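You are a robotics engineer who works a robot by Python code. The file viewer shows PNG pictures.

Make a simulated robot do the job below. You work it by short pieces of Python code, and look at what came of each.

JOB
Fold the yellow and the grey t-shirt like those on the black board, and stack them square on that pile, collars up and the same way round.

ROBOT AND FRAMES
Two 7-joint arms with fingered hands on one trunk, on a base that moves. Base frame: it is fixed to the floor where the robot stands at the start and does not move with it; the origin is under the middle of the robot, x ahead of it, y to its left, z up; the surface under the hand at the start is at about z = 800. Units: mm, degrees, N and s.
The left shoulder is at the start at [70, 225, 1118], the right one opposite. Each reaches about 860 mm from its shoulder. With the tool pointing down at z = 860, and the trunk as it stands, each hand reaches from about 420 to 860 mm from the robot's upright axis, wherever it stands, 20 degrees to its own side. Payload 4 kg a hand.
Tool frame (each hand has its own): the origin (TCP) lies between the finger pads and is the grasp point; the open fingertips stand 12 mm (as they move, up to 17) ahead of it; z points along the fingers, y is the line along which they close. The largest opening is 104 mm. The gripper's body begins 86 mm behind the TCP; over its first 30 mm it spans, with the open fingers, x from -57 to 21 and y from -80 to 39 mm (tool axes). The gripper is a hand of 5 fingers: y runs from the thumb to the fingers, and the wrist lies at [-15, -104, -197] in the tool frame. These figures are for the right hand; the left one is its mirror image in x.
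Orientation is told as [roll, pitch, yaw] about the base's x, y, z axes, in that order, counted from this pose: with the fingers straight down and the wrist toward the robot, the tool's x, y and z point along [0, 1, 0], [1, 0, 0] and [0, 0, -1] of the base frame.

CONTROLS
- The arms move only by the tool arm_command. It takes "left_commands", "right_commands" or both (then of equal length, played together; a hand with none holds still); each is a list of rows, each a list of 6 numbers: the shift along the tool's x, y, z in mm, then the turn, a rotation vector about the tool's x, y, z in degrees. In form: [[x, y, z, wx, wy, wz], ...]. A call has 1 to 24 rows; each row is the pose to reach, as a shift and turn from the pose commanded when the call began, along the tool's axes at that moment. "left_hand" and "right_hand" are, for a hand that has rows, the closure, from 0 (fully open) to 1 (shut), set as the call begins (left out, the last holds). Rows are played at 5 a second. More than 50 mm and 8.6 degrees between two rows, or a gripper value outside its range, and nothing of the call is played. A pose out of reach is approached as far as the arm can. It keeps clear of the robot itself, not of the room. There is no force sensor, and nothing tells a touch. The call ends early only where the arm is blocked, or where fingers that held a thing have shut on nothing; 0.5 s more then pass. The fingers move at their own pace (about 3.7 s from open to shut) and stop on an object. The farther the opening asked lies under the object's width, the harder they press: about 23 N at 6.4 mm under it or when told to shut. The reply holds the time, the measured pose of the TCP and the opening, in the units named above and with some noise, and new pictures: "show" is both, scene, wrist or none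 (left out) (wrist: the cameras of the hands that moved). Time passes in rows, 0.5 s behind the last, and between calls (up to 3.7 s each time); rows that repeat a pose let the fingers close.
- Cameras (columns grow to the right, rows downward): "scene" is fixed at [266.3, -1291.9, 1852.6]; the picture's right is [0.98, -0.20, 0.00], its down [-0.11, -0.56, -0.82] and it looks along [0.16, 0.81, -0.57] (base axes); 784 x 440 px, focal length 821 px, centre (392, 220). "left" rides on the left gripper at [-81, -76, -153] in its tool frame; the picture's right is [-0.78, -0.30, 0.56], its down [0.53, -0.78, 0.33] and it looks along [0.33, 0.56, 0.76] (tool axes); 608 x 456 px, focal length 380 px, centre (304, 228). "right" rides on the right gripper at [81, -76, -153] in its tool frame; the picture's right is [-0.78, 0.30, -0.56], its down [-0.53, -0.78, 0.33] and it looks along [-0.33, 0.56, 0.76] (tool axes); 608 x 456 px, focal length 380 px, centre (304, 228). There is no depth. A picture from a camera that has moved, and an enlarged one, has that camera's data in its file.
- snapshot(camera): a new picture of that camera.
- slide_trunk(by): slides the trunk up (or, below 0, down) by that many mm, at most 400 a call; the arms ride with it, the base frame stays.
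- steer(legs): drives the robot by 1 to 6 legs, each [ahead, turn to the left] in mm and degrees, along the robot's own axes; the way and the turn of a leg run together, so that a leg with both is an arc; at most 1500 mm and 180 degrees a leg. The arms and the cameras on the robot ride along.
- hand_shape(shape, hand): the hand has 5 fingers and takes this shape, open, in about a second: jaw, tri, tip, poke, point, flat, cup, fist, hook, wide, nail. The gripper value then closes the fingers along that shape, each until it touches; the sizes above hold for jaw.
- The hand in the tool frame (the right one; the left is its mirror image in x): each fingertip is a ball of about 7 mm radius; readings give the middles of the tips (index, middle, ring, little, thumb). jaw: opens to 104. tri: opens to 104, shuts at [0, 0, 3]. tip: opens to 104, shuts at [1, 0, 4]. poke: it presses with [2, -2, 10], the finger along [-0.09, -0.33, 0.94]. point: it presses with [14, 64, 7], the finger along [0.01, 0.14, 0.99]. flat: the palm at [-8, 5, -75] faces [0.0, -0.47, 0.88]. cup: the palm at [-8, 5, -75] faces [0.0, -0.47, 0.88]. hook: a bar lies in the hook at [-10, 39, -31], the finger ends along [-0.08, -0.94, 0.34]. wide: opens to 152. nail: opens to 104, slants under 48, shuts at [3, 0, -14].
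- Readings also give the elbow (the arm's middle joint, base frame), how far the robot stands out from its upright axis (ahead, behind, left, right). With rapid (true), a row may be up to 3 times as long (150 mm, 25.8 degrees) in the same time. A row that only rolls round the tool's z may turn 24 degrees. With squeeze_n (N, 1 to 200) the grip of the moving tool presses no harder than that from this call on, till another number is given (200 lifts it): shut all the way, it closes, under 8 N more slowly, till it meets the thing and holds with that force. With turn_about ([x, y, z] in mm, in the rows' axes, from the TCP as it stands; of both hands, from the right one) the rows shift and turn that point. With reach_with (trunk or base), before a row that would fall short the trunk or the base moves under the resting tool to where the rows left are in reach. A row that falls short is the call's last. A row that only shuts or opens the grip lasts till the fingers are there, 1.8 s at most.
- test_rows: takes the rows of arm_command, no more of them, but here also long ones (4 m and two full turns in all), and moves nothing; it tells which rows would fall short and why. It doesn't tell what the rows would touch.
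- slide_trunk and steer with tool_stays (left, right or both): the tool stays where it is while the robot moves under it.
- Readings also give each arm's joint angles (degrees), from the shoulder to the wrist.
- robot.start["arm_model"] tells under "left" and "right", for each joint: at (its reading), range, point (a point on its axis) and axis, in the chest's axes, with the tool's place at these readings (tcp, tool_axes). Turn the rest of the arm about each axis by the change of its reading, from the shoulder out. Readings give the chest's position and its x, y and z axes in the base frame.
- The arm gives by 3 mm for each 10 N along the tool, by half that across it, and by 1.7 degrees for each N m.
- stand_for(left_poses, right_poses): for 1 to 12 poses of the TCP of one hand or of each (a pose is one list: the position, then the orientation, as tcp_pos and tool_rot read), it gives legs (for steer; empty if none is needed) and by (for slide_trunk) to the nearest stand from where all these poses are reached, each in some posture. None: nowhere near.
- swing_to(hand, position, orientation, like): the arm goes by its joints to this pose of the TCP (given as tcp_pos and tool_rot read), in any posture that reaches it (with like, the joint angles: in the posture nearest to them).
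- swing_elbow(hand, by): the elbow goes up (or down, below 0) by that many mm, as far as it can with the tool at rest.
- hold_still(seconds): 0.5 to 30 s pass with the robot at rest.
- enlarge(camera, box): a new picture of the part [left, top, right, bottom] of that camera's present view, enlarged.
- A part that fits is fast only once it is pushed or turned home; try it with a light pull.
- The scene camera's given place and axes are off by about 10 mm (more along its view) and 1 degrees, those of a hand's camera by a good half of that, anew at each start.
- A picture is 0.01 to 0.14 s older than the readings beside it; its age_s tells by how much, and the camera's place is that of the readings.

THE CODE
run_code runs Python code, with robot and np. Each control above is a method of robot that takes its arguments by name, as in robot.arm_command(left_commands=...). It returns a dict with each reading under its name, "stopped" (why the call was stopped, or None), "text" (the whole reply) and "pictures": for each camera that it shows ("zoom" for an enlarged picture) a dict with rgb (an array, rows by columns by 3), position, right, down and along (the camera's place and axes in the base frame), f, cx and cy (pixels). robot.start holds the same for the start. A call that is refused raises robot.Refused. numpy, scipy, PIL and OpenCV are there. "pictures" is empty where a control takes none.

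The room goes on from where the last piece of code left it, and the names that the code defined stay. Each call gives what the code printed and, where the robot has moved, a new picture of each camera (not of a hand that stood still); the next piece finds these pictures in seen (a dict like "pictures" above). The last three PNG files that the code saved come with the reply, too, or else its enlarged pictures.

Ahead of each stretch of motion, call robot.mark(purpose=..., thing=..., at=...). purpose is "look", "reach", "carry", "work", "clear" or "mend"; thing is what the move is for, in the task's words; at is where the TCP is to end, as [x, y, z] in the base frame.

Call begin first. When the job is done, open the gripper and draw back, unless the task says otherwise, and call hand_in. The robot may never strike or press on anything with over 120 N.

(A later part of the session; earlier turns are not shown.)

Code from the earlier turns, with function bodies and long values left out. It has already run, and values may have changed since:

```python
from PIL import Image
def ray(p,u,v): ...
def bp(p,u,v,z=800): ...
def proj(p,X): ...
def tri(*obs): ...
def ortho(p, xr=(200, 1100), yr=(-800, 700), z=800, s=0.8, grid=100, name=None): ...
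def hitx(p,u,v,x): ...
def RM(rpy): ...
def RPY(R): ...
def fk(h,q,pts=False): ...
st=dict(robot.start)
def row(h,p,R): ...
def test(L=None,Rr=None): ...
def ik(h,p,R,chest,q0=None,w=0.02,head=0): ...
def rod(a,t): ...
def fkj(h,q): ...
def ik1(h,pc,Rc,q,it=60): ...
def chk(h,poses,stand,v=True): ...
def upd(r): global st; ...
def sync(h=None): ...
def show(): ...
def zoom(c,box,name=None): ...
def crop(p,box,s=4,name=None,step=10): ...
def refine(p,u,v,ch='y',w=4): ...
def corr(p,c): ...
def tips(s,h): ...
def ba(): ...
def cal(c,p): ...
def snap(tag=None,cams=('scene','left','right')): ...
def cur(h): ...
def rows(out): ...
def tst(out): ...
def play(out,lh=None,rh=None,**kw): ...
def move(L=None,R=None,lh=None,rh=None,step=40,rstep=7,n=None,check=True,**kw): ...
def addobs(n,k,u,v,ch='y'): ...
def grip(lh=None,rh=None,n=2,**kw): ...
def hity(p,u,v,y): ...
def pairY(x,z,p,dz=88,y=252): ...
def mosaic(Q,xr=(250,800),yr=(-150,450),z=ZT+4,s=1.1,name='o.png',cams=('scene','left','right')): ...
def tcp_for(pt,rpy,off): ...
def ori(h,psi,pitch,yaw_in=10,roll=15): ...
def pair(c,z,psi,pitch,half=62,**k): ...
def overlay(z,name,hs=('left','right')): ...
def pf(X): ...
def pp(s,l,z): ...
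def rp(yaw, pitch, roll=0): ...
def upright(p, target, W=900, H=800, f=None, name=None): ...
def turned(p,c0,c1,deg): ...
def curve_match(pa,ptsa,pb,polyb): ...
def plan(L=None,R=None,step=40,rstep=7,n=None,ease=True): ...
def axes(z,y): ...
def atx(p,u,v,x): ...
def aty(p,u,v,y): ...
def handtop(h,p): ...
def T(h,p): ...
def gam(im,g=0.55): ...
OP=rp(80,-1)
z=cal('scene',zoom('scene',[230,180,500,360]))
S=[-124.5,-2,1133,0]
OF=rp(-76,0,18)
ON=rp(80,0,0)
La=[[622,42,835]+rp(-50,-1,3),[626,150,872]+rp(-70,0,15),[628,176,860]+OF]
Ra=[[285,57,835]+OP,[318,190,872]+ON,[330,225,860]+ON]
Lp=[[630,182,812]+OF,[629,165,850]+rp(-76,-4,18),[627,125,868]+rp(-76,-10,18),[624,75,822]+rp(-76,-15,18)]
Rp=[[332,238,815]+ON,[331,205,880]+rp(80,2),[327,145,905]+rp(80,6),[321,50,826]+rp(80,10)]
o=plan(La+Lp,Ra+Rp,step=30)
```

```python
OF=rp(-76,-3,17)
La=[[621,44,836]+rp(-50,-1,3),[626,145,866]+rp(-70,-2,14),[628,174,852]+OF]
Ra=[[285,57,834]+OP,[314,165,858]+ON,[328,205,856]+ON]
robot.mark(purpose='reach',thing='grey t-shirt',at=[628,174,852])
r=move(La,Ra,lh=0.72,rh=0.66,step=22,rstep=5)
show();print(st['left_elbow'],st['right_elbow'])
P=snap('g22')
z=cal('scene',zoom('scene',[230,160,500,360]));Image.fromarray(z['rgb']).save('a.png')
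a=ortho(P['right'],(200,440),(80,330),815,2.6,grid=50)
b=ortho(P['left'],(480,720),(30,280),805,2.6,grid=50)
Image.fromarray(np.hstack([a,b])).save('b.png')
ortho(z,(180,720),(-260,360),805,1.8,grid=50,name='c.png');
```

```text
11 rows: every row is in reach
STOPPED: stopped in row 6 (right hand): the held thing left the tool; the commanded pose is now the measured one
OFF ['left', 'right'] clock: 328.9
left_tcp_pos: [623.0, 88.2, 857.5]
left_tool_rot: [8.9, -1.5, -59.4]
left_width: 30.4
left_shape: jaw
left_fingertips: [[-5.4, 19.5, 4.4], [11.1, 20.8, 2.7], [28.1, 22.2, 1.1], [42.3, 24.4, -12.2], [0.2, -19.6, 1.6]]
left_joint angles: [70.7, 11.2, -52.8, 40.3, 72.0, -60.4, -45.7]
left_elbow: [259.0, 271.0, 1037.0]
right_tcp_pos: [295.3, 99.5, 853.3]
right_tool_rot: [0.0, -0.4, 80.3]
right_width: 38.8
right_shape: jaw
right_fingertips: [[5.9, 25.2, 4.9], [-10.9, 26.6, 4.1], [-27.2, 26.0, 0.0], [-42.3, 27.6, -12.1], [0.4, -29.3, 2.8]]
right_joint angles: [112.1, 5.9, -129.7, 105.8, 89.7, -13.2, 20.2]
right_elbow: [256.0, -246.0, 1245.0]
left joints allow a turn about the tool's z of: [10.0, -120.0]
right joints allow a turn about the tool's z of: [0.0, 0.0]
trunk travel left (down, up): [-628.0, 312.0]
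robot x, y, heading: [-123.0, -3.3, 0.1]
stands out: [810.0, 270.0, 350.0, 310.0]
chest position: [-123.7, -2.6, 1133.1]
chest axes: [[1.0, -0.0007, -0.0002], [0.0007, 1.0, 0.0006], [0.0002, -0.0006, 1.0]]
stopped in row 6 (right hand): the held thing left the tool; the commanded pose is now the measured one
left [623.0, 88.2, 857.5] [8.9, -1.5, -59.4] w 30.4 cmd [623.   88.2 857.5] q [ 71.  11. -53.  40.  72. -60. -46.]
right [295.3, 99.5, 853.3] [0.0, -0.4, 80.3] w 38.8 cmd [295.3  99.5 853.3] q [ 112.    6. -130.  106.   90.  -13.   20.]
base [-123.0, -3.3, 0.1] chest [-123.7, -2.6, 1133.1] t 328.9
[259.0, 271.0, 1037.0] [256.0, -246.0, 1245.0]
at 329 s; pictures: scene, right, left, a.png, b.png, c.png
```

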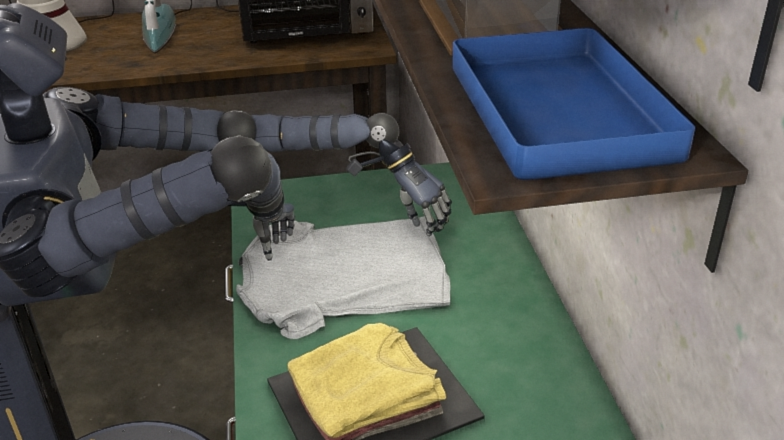

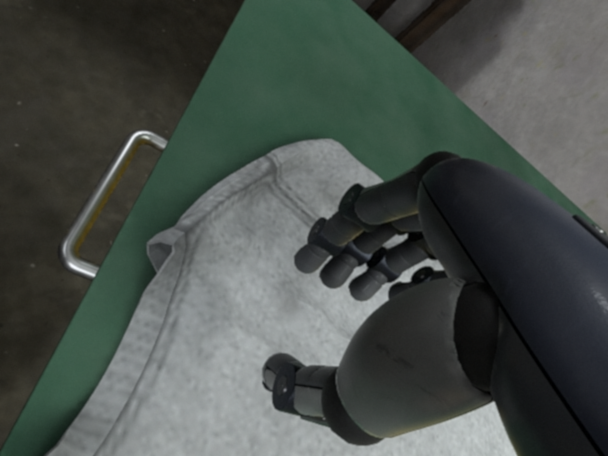

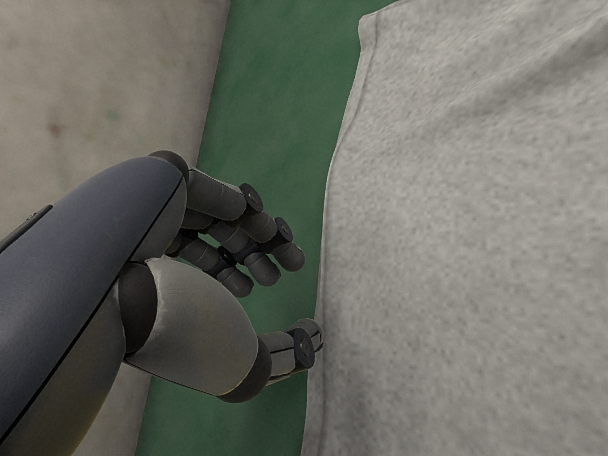

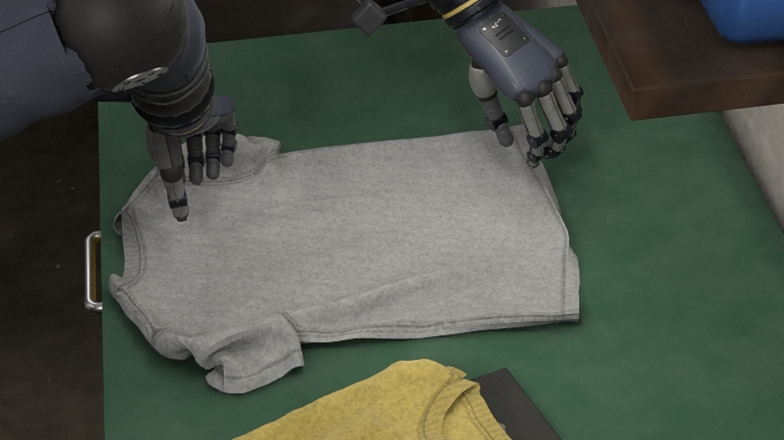

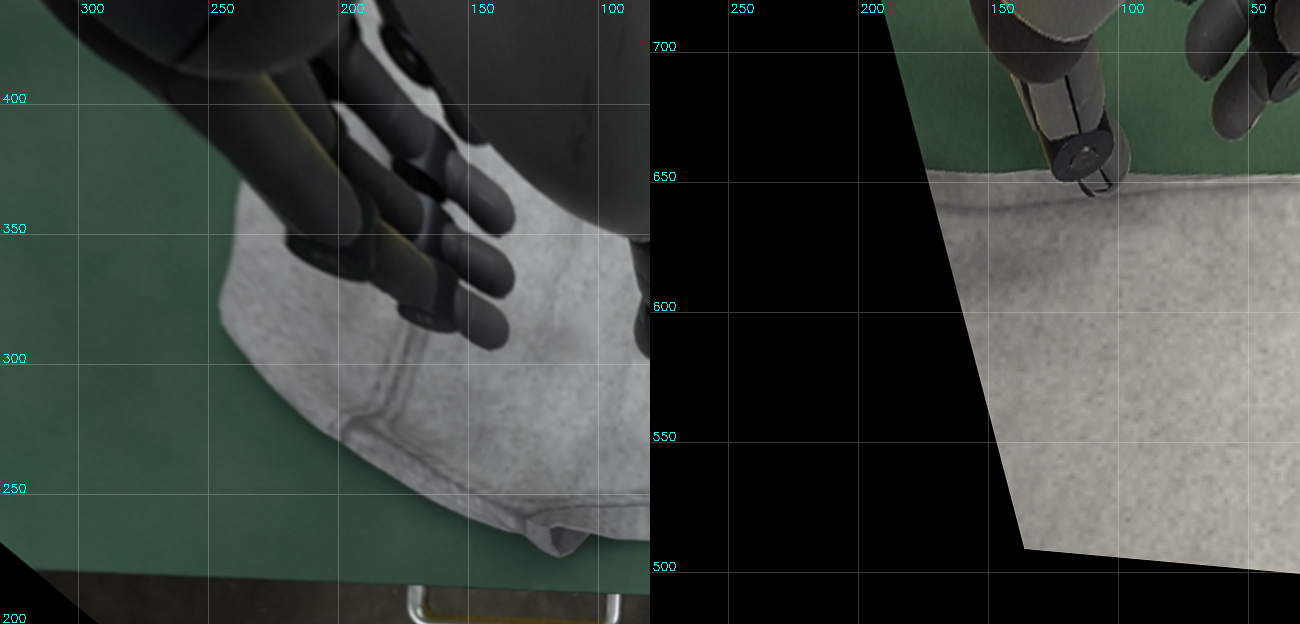

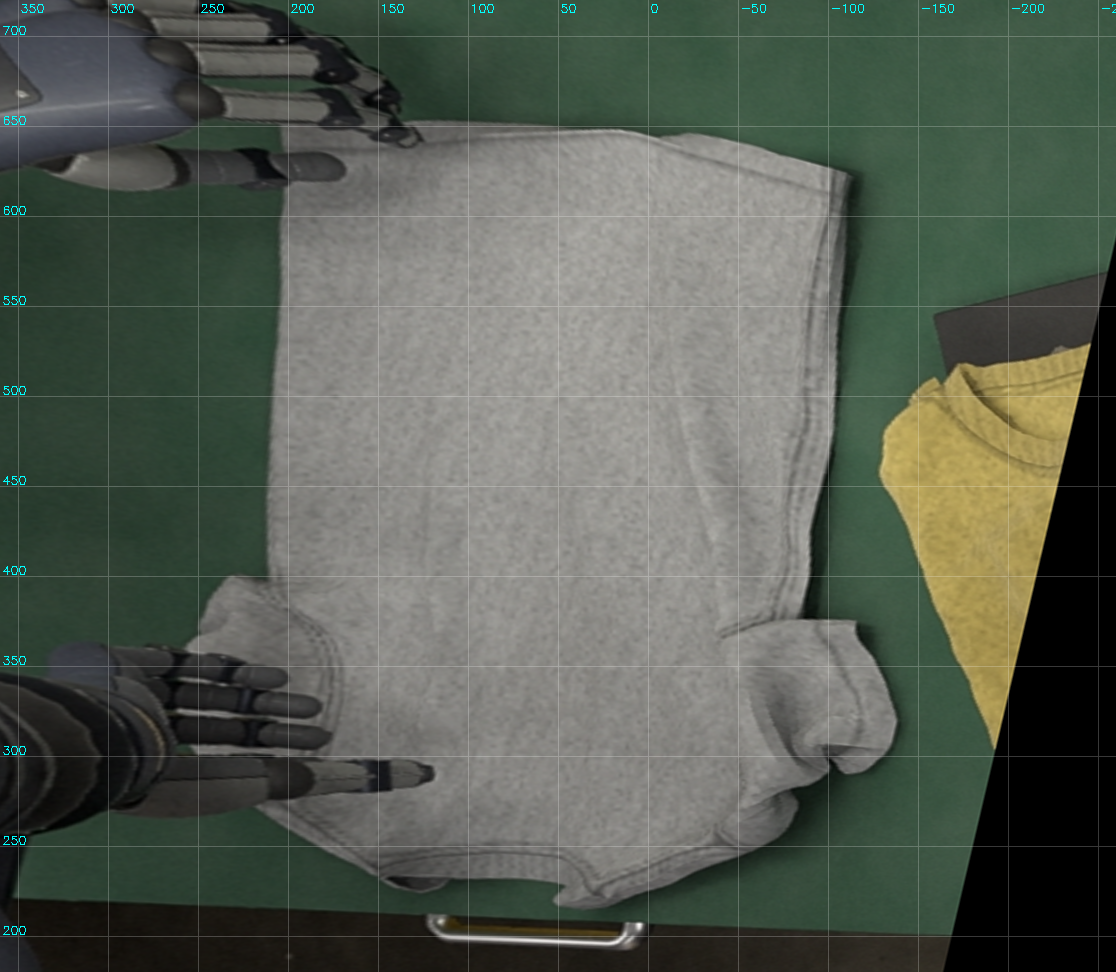

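```python
La=[[631,160,852]+rp(-72,-3,15),[635,181,832]+OF,[635,181,812]+OF]
Ra=[[318,192,858]+ON,[327,224,840]+ON,[327,224,815]+ON]
robot.mark(purpose='reach',thing='grey t-shirt',at=[635,181,812])
r=move(La,Ra,lh=0.72,rh=0.70,step=20,rstep=5)
show();print(st['left_elbow'],st['right_elbow']);print(tips(st,'left').round(0),tips(st,'right').round(0))
P=snap('g23')
z=cal('scene',zoom('scene',[250,170,470,290]));Image.fromarray(z['rgb']).save('a.png')
```

```text
10 rows: every row is in reach
left [634.8, 181.0, 814.1] [17.1, -3.1, -75.9] w 28.1 cmd [635. 181. 812.] q [ 70.  13. -46.  22.  85. -62. -89.]
right [326.1, 224.2, 815.5] [0.1, 0.0, 79.9] w 31.1 cmd [327. 224. 815.] q [  82.   -5. -102.   77.   82.  -40.    5.]
base [-123.0, -3.3, 0.1] chest [-124.5, -2.2, 1134.4] t 331.4
[257.0, 284.0, 1038.0] [269.0, -178.0, 1085.0]
[[636. 159. 809.]
 [652. 162. 814.]
 [666. 167. 823.]
 [676. 168. 839.]
 [631. 203. 810.]] [[324. 247. 811.]
 [341. 244. 811.]
 [357. 243. 815.]
 [373. 242. 827.]
 [321. 201. 812.]]
at 331 s; pictures: scene, right, left, a.png
```

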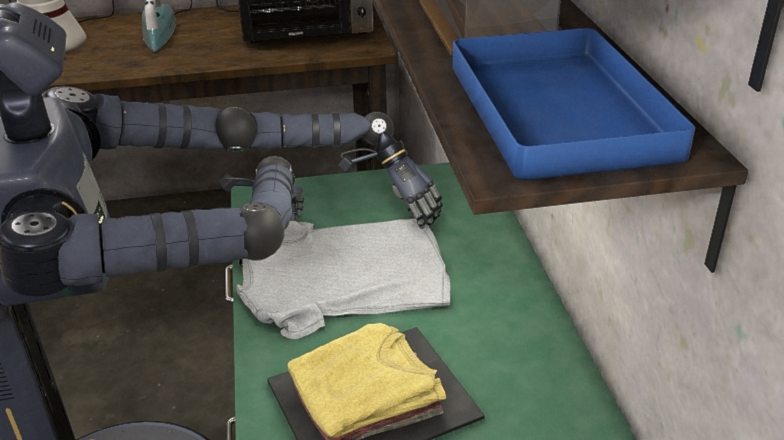

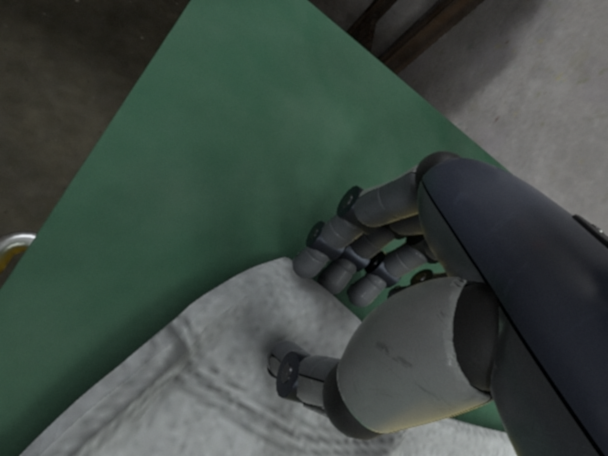

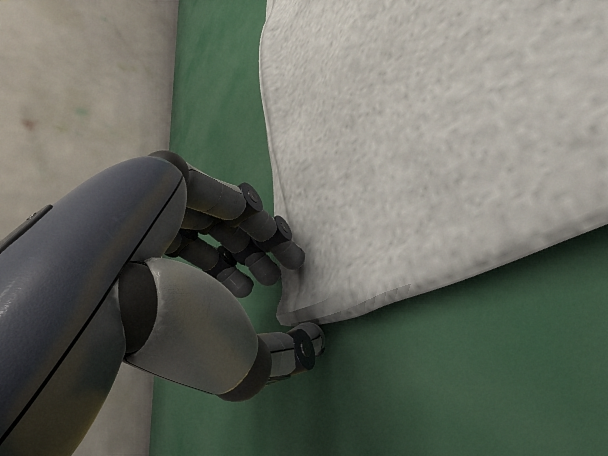

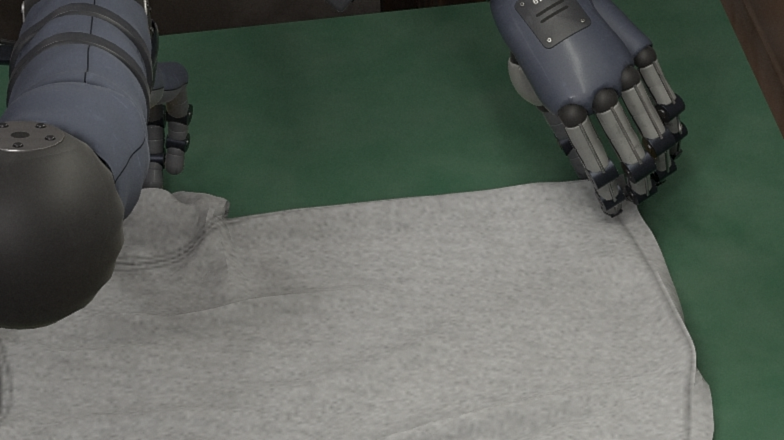

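```python
robot.mark(purpose='work',thing='grey t-shirt',at=[636,158,838])
r=move([[637,172,811.5]+OF],[[326,215,814]+ON],lh=1,rh=1,n=6,check=False,squeeze_n=14)
if r: r=move([[637,168,824]+OF,[636,156,838]+rp(-76,-5,17)],[[326,211,830]+ON,[325,195,852]+rp(80,3)],step=12,check=False)
show()
P=snap('g24')
z=cal('scene',zoom('scene',[250,170,470,290]));Image.fromarray(z['rgb']).save('a.png')
```

```text
left [635.0, 156.7, 839.4] [16.9, -4.8, -75.9] w 0.0 cmd [636. 156. 838.] q [ 70.  14. -46.  30.  84. -63. -82.]
right [324.9, 195.4, 852.1] [0.2, 3.1, 79.9] w 0.0 cmd [325. 195. 852.] q [ 79.  -0. -91.  83.  76. -54.   5.]
base [-123.0, -3.3, 0.1] chest [-123.6, -1.7, 1133.8] t 335.4
at 335 s; pictures: scene, right, left, a.png
```

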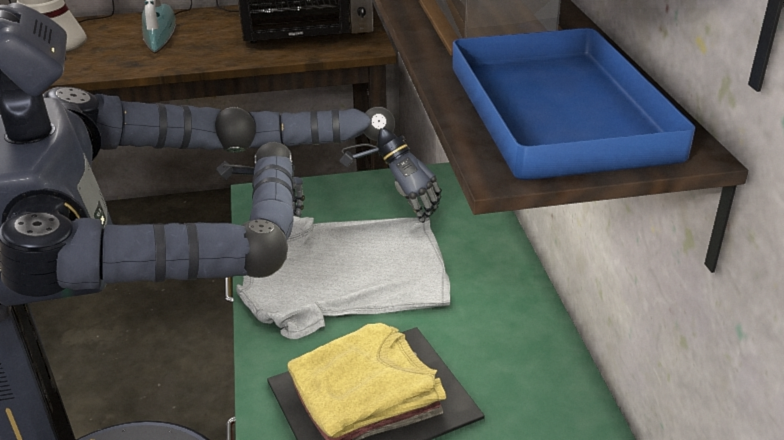

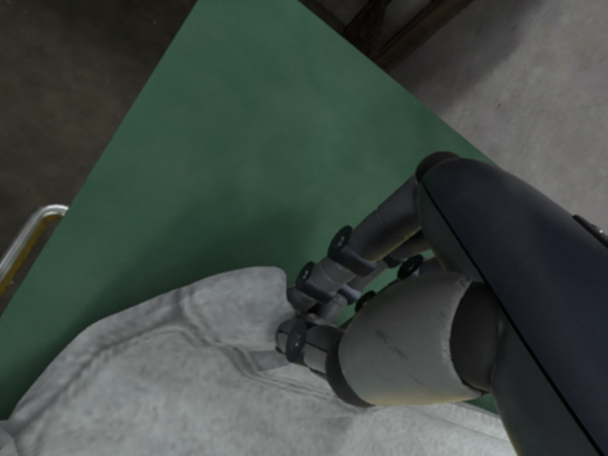

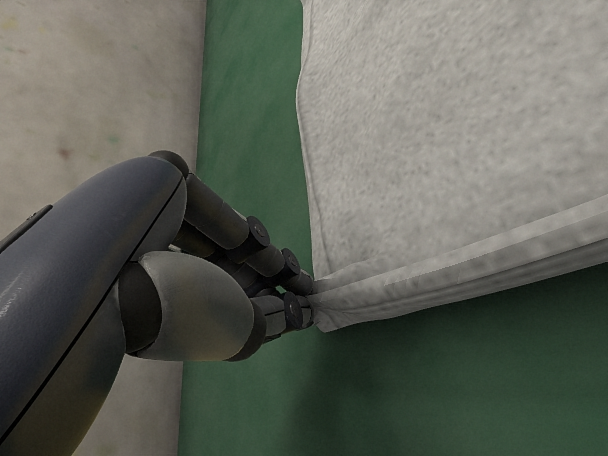

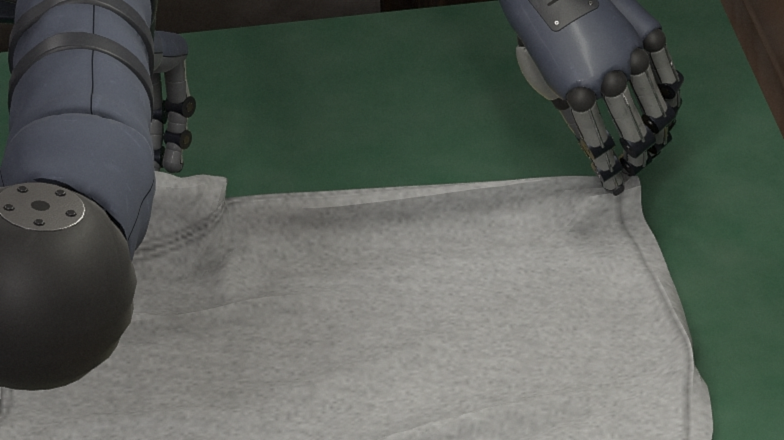

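```python
zl=cal('left',zoom('left',[230,240,390,360]));zr=cal('right',zoom('right',[190,240,390,390]))
Image.fromarray(gam(np.hstack([zl['rgb'],zr['rgb']]),0.8)).save('b.png')
print(st['left_fingertips'],st['right_fingertips'])
```

```text
[[-4.5, 6.8, 4.4], [10.5, -0.7, 4.9], [27.7, -1.0, 1.1], [43.3, 1.7, -12.0], [1.9, -6.7, 4.3]] [[4.3, 3.9, 5.2], [-10.8, 4.2, 3.4], [-27.0, 0.1, 0.0], [-42.3, 1.6, -12.5], [0.6, -13.1, 4.2]]
at 335 s; pictures: b.png
```

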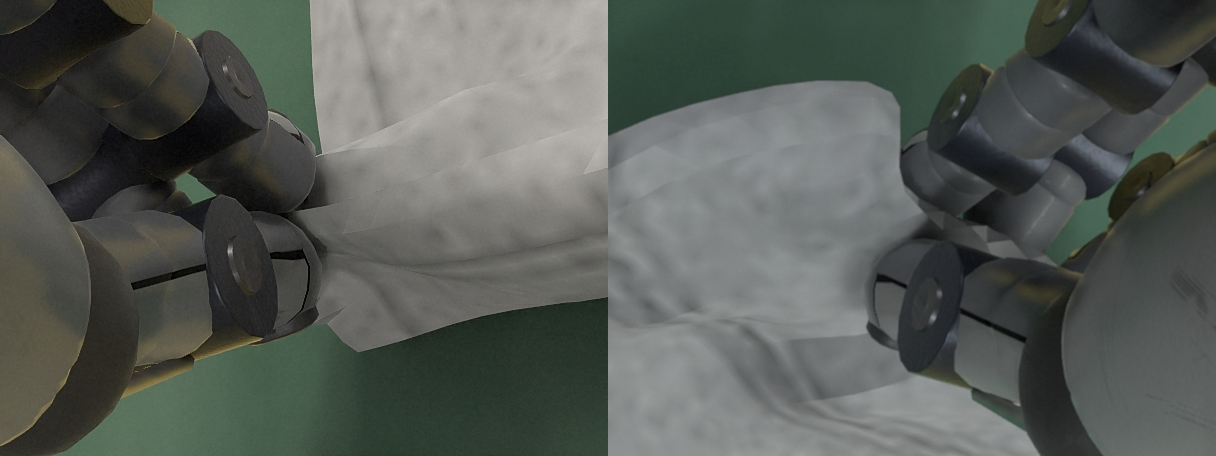

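```python
Lw=[[634,125,848]+rp(-77,0,17),[632,102,838]+rp(-78,4,17),[631,92,823]+rp(-78,5,17)]
Rw=[[323,150,872]+rp(80,-6),[321,108,858]+rp(80,-14),[320,90,830]+rp(80,-16)]
robot.mark(purpose='work',thing='grey t-shirt',at=[631,92,823])
r=move(Lw,Rw,step=15,rstep=4)
show()
P=snap('g25')
z=cal('scene',zoom('scene',[230,180,480,340]));Image.fromarray(z['rgb']).save('a.png')
a=ortho(P['right'],(200,440),(0,250),812,2.6,grid=50)
b=ortho(P['left'],(480,720),(0,250),810,2.6,grid=50)
Image.fromarray(np.hstack([a,b])).save('b.png')
ortho(z,(180,720),(-260,360),812,1.8,grid=50,name='c.png');
```

```text
11 rows: every row is in reach
left [630.3, 91.8, 824.1] [16.8, 4.9, -77.9] w 0.0 cmd [631.  92. 823.] q [ 73.   4. -52.  23.  75. -62. -77.]
right [320.0, 90.1, 830.3] [-0.1, -15.7, 79.9] w 0.0 cmd [320.  90. 830.] q [ 68.  28. -89. 105.  71. -34.  -3.]
base [-123.0, -3.3, 0.1] chest [-123.7, -2.0, 1133.0] t 338.1
at 338 s; pictures: scene, right, left, a.png, b.png, c.png
```

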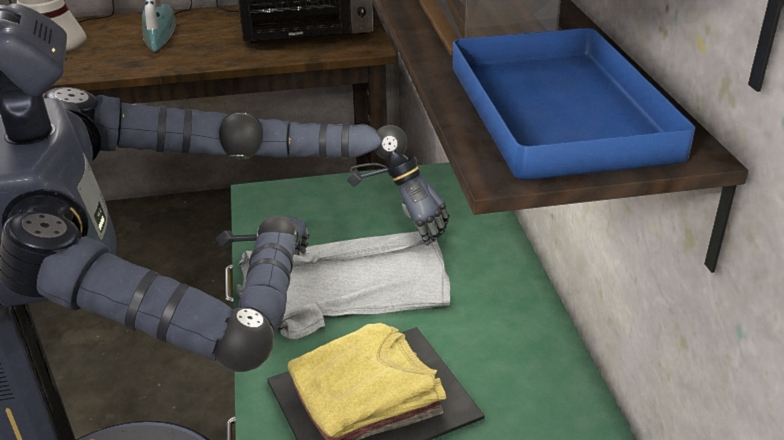

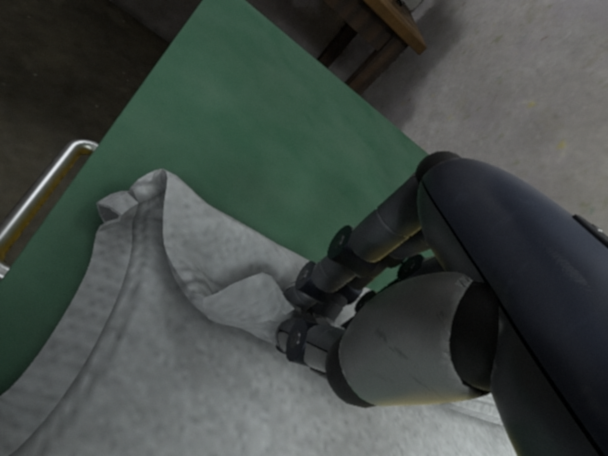

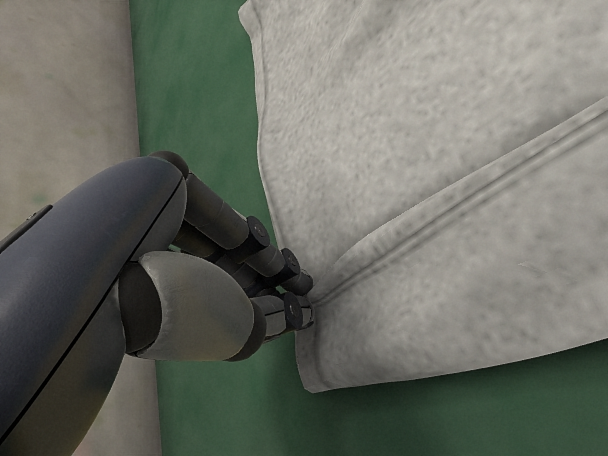

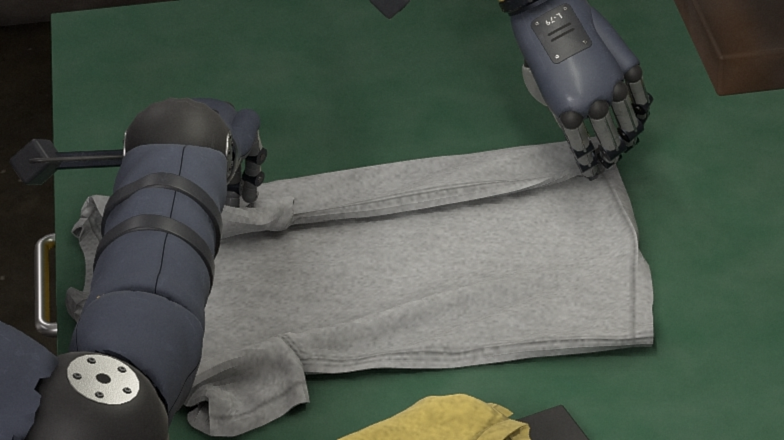

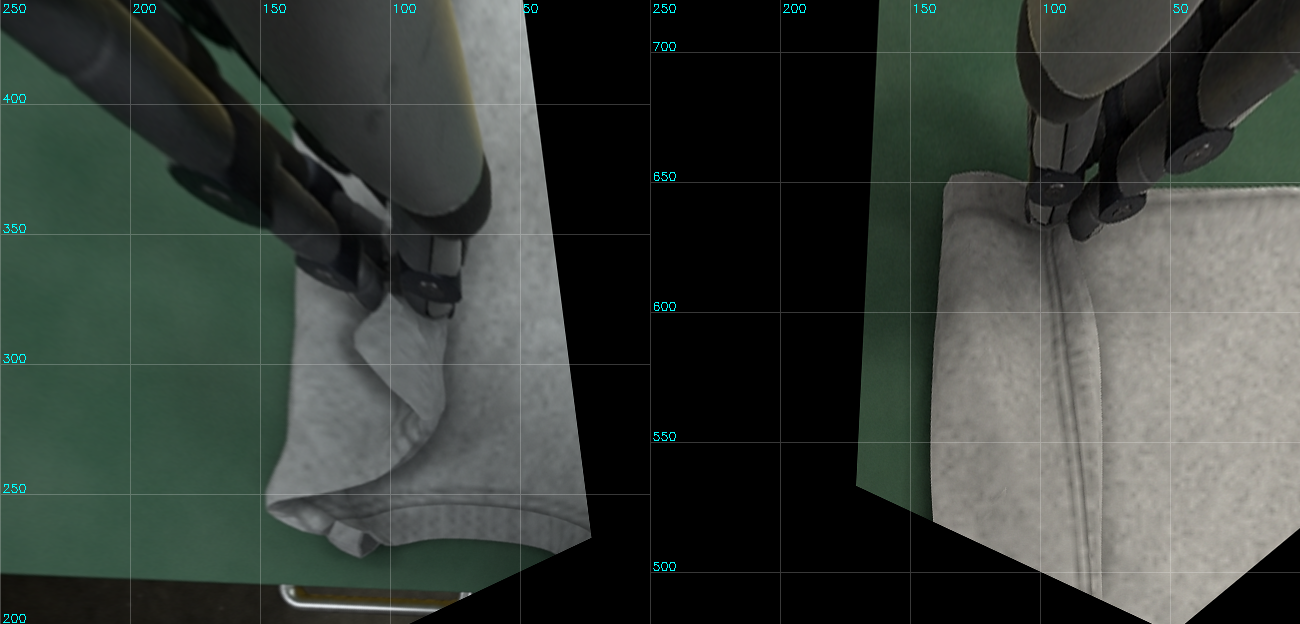

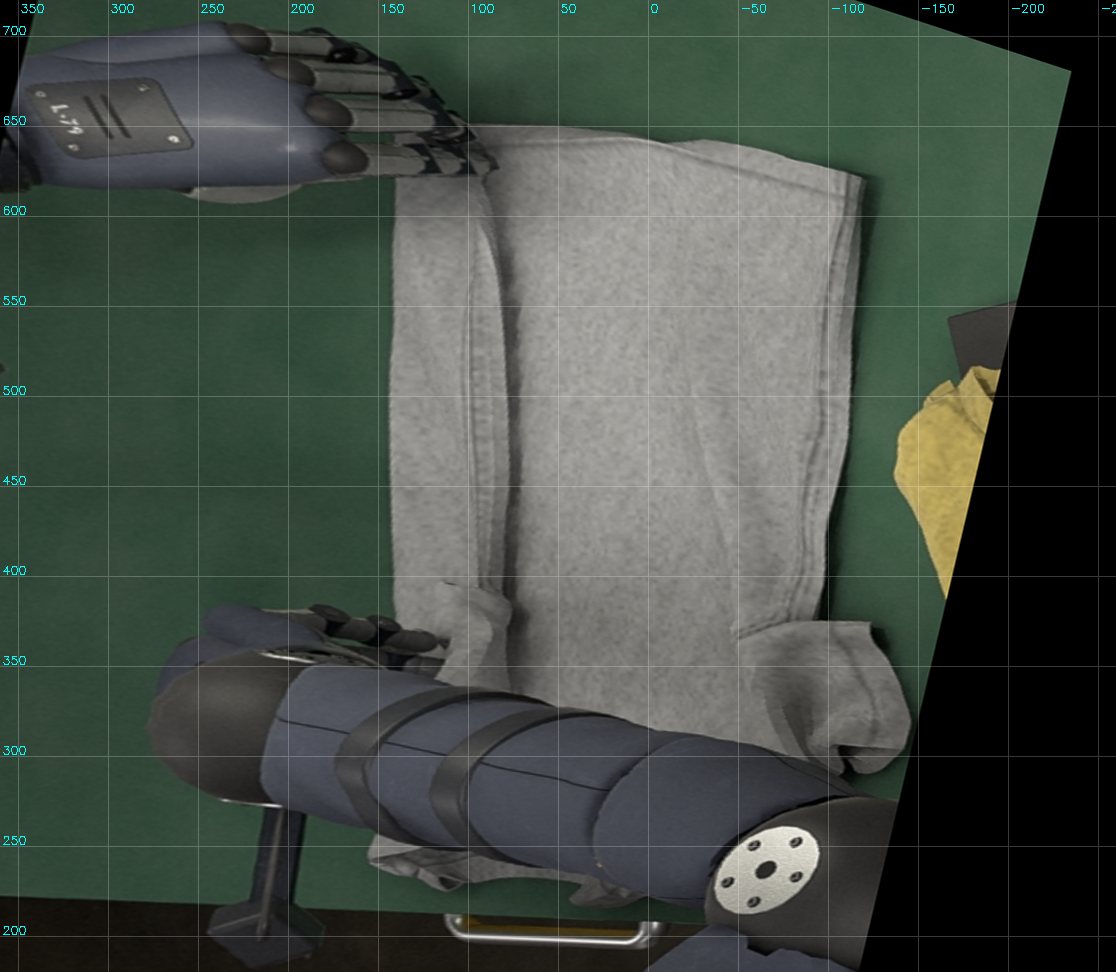

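```python
Rw=[[322,125,848]+rp(80,-10),[324,168,838]+rp(80,-2),[323,145,838]+rp(80,-8),[321,121,828]+rp(80,-12)]
robot.mark(purpose='mend',thing='grey t-shirt',at=[321,121,828])
r=move(None,Rw,step=15,rstep=4)
show()
P=snap('g26')
z=cal('scene',zoom('scene',[230,180,480,340]));Image.fromarray(z['rgb']).save('a.png')
a=ortho(P['right'],(200,440),(0,250),812,2.6,grid=50)
b=ortho(P['left'],(480,720),(0,250),810,2.6,grid=50)
Image.fromarray(np.hstack([a,b])).save('b.png')
ortho(z,(180,720),(-260,360),812,1.8,grid=50,name='c.png');
```

```text
11 rows: every row is in reach
left [630.3, 92.1, 824.1] [16.8, 4.8, -77.9] w 0.0 cmd [631.  92. 823.] q [ 73.   4. -52.  23.  75. -62. -77.]
right [320.8, 121.9, 828.2] [0.1, -11.9, 79.9] w 0.0 cmd [321. 121. 828.] q [ 70.  20. -90. 101.  69. -38.   1.]
base [-123.0, -3.3, 0.1] chest [-123.7, -1.7, 1132.6] t 340.8
at 341 s; pictures: scene, right, a.png, b.png, c.png
```

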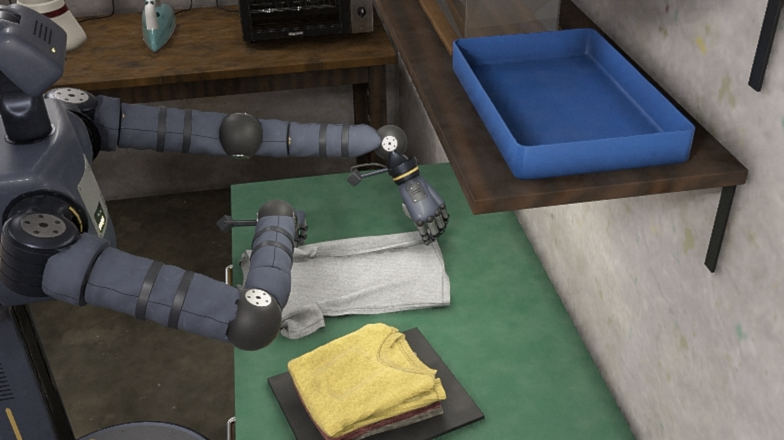

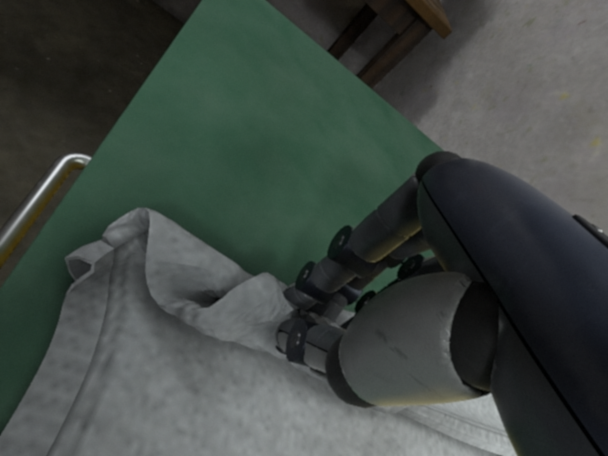

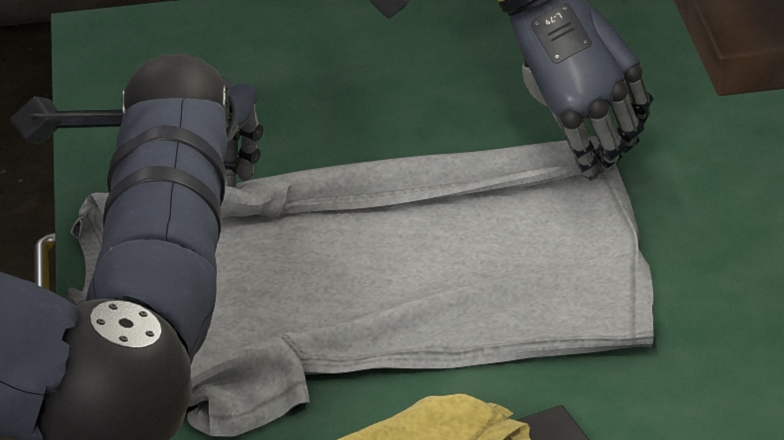

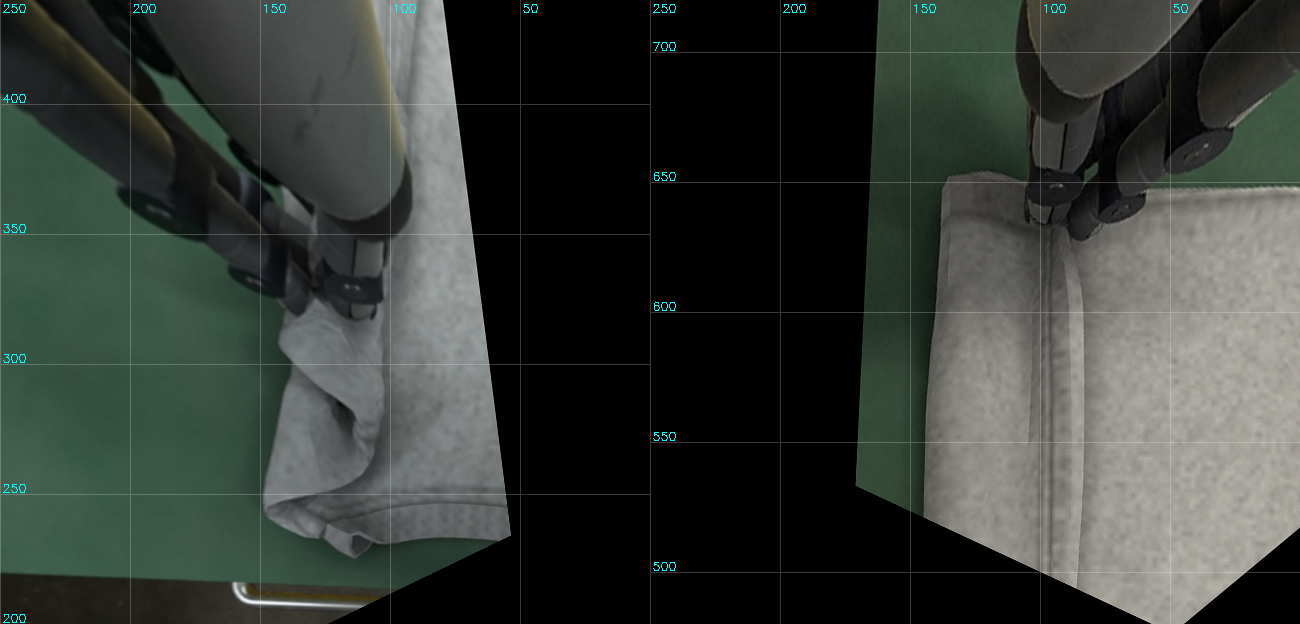

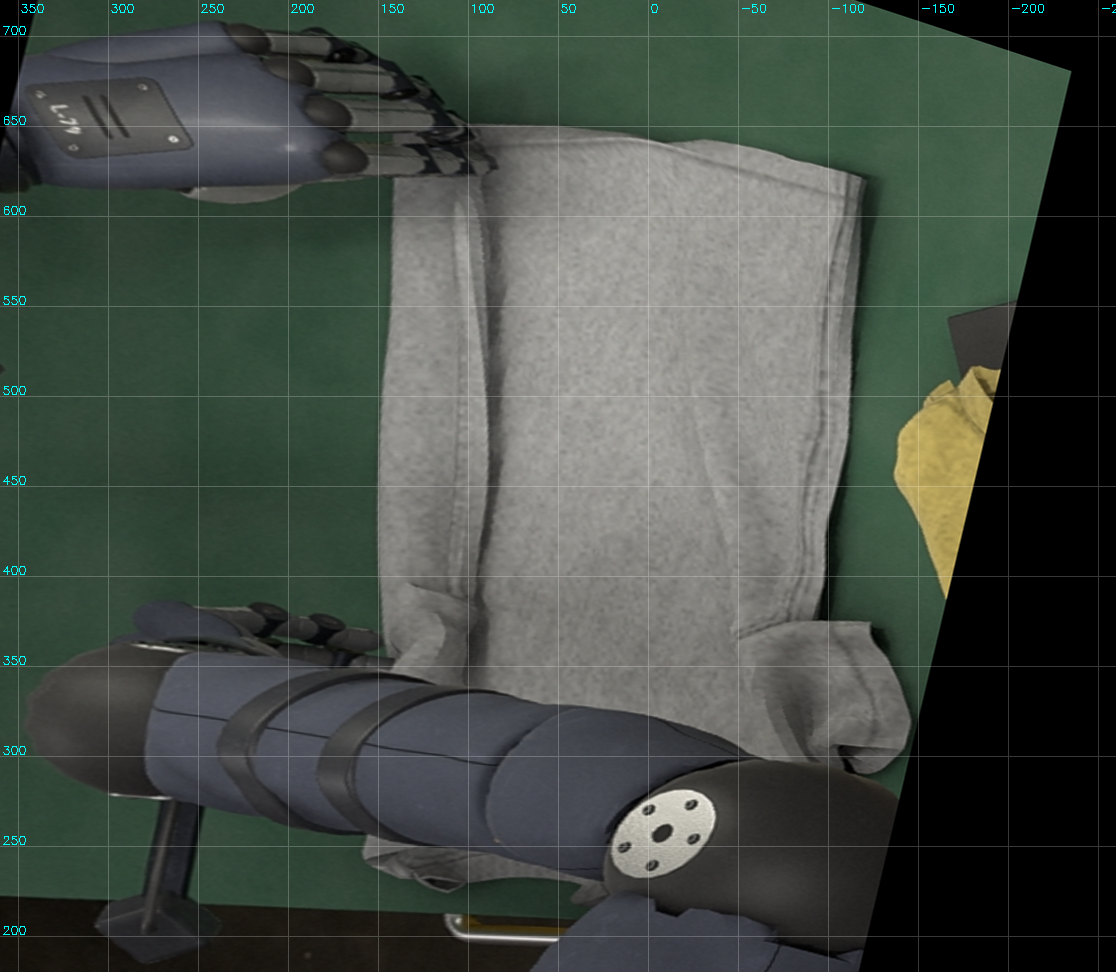

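```python
Lw=[[631,90,821]+rp(-77,0,17),[630,70,820]+rp(-76,-4,17),[629,56,821]+rp(-75,-4,16),[615,60,865]+rp(-72,-4,14)]
Rw=[[321,116,828]+rp(80,-5),[320,88,826]+rp(80,2),[318,58,826]+rp(80,3),[312,30,875]+rp(78,0)]
robot.mark(purpose='clear',thing='grey t-shirt',at=[615,60,865])
r=move(Lw,Rw,lh=0.78,rh=0.76,step=11,rstep=3)
show()
P=snap('g27')
z=cal('scene',zoom('scene',[230,180,480,340]));Image.fromarray(z['rgb']).save('a.png')
a=ortho(P['right'],(200,440),(-50,200),812,2.6,grid=50)
b=ortho(P['left'],(480,720),(-50,200),810,2.6,grid=50)
Image.fromarray(np.hstack([a,b])).save('b.png')
ortho(z,(180,720),(-260,360),812,1.8,grid=50,name='c.png');
```

```text
15 rows: every row is in reach
left [614.6, 60.5, 865.9] [13.9, -3.7, -72.3] w 23.6 cmd [615.  60. 865.] q [ 70.  11. -52.  43.  76. -61. -58.]
right [312.4, 30.2, 875.0] [-0.1, 0.1, 78.2] w 25.8 cmd [312.  30. 875.] q [ 79.  30. -89. 111.  78. -52.   3.]
base [-123.0, -3.3, 0.1] chest [-123.6, -2.1, 1133.1] t 344.3
at 344 s; pictures: scene, right, left, a.png, b.png, c.png
```

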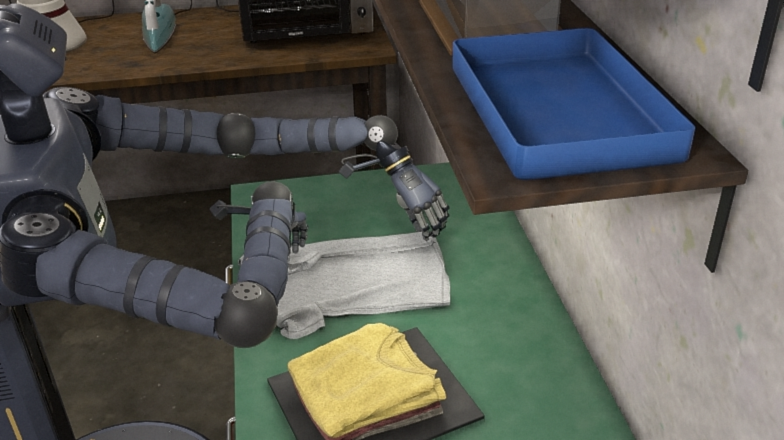

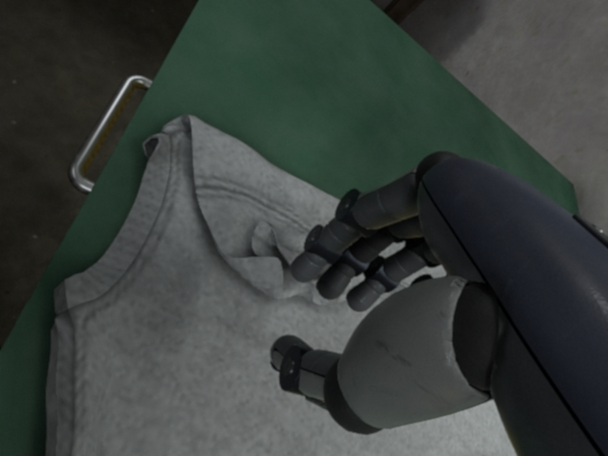

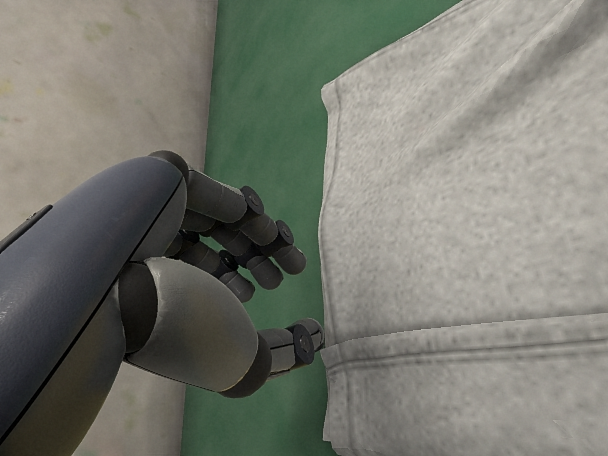

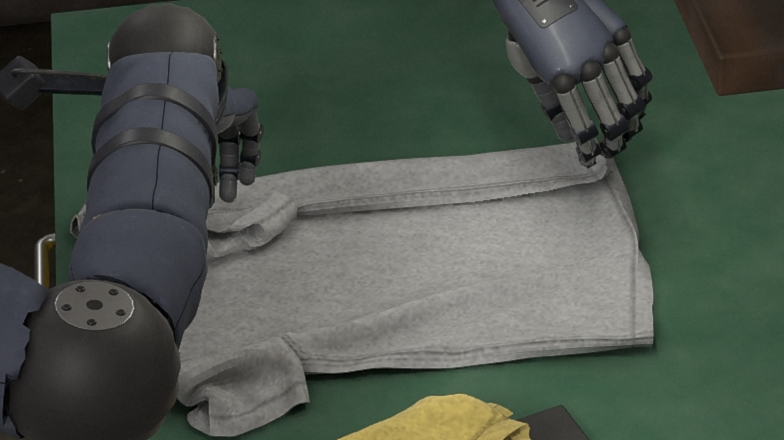

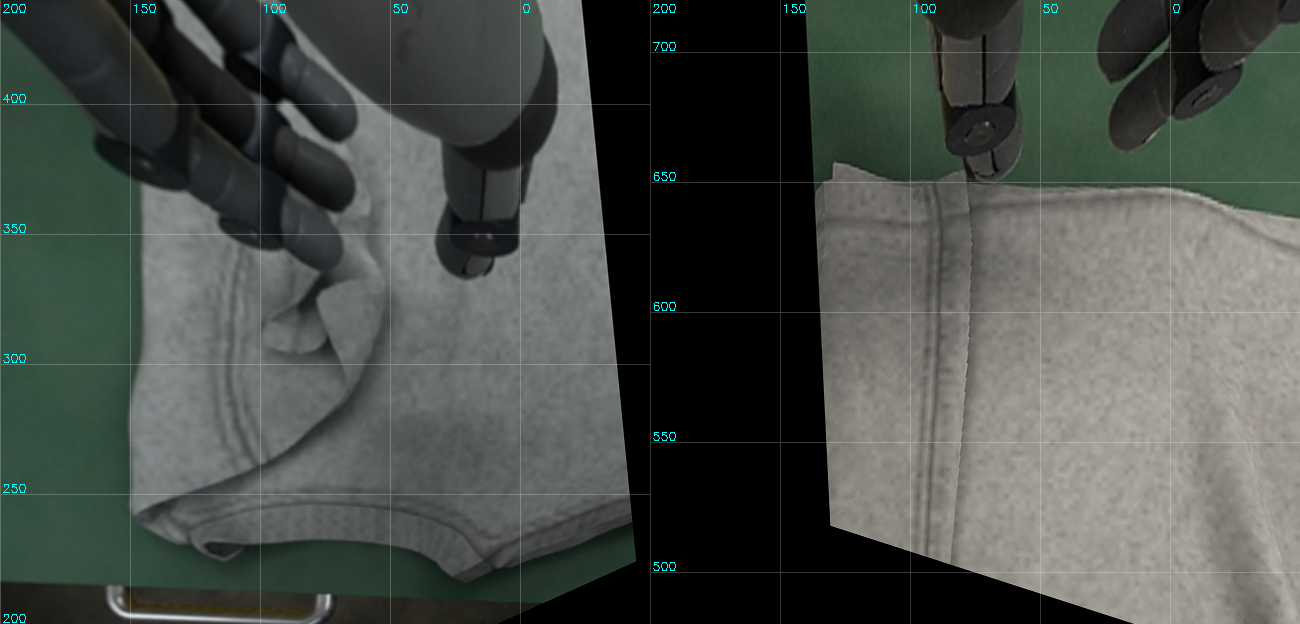

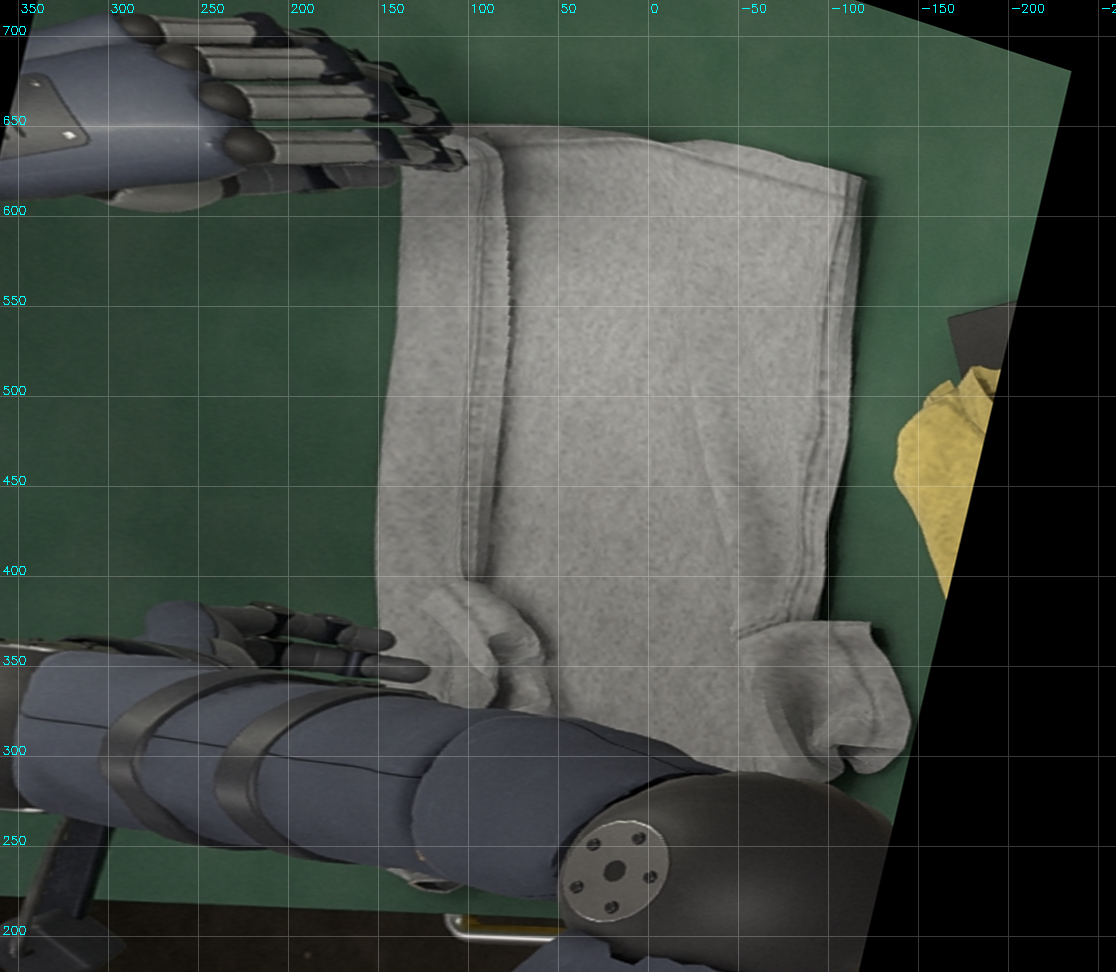

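```python
zr=cal('right',zoom('right',[190,170,390,320]));Image.fromarray(gam(zr['rgb'],0.8)).save('a.png')
z=cal('scene',zoom('scene',[285,232,345,272]));Image.fromarray(z['rgb']).save('b.png')
z=cal('scene',zoom('scene',[268,298,338,342]));Image.fromarray(z['rgb']).save('c.png')
```

```text
at 344 s; pictures: a.png, b.png, c.png
```

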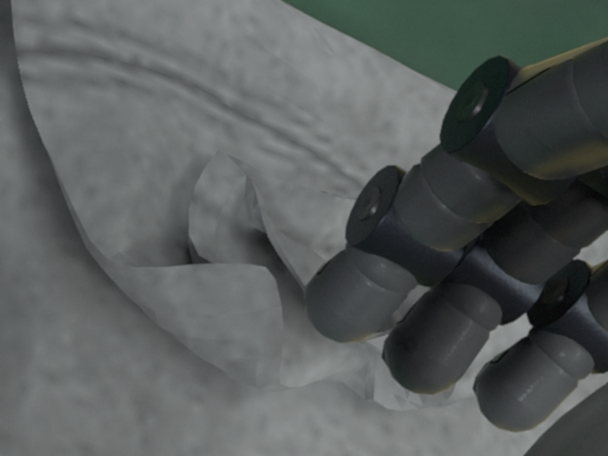

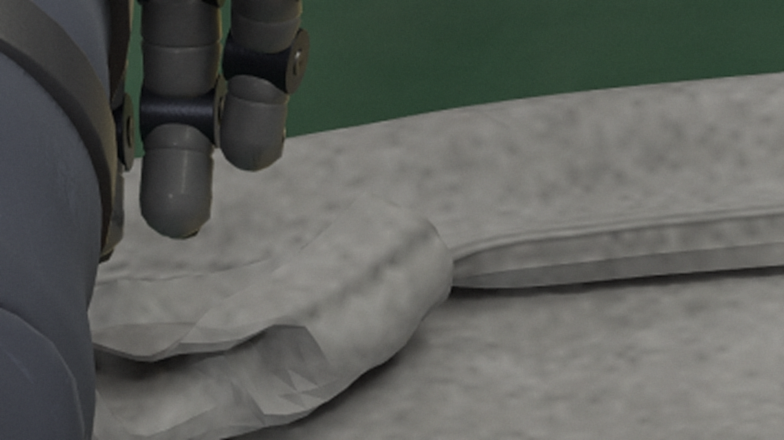

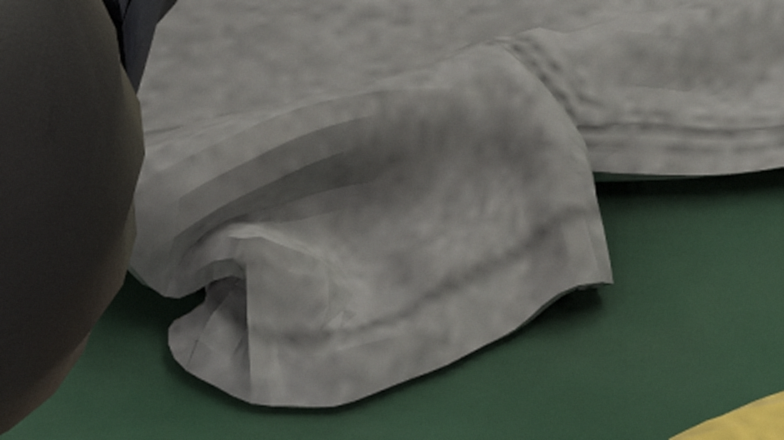

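```python
OPL=rp(-80,-3,0);OSR=rp(86,4,0)
robot.mark(purpose='reach',thing='grey t-shirt',at=[420,126,812])
r=move([[470,115,860]+rp(-78,-3,4),[420,126,835]+OPL,[420,126,812]+OPL],
       [[320,85,862]+rp(83,2),[324,108,840]+OSR,[324,108,822]+OSR],lh=0.86,rh=0.88,step=28,rstep=5)
show()
if r:
    robot.mark(purpose='work',thing='grey t-shirt',at=[322,-5,819])
    r=move(None,[[324,70,821]+OSR,[322,-5,819]+OSR,[315,-30,860]+rp(80,0)],step=13,check=False)
show()
P=snap('g28')
z=cal('scene',zoom('scene',[230,190,430,350]));Image.fromarray(z['rgb']).save('a.png')
a=ortho(P['right'],(200,440),(-80,170),812,2.6,grid=50)
b=ortho(P['left'],(200,440),(-150,150),810,2.6,grid=50)
Image.fromarray(np.hstack([a,b])).save('b.png')
```

```text
11 rows: every row is in reach
left [418.6, 125.8, 814.9] [-0.1, -3.2, -80.0] w 13.8 cmd [420. 126. 812.] q [ 48.  37. -49.  89.  85. -71. -46.]
right [324.1, 108.2, 822.3] [0.1, 4.0, 85.9] w 12.8 cmd [324. 108. 822.] q [ 76.  13. -92.  93.  80. -53.  -7.]
base [-123.0, -3.3, 0.1] chest [-124.1, -1.9, 1132.6] t 347.6
left [418.8, 125.5, 814.6] [-0.2, -3.2, -80.0] w 9.5 cmd [420. 126. 812.] q [ 48.  37. -49.  89.  85. -71. -46.]
right [315.3, -30.1, 860.5] [0.1, -0.2, 80.1] w 12.8 cmd [315. -30. 860.] q [ 78.  40. -89. 113.  84. -50.  -9.]
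base [-123.0, -3.3, 0.1] chest [-124.0, -2.2, 1133.8] t 351.1
at 351 s; pictures: scene, right, left, a.png, b.png
```

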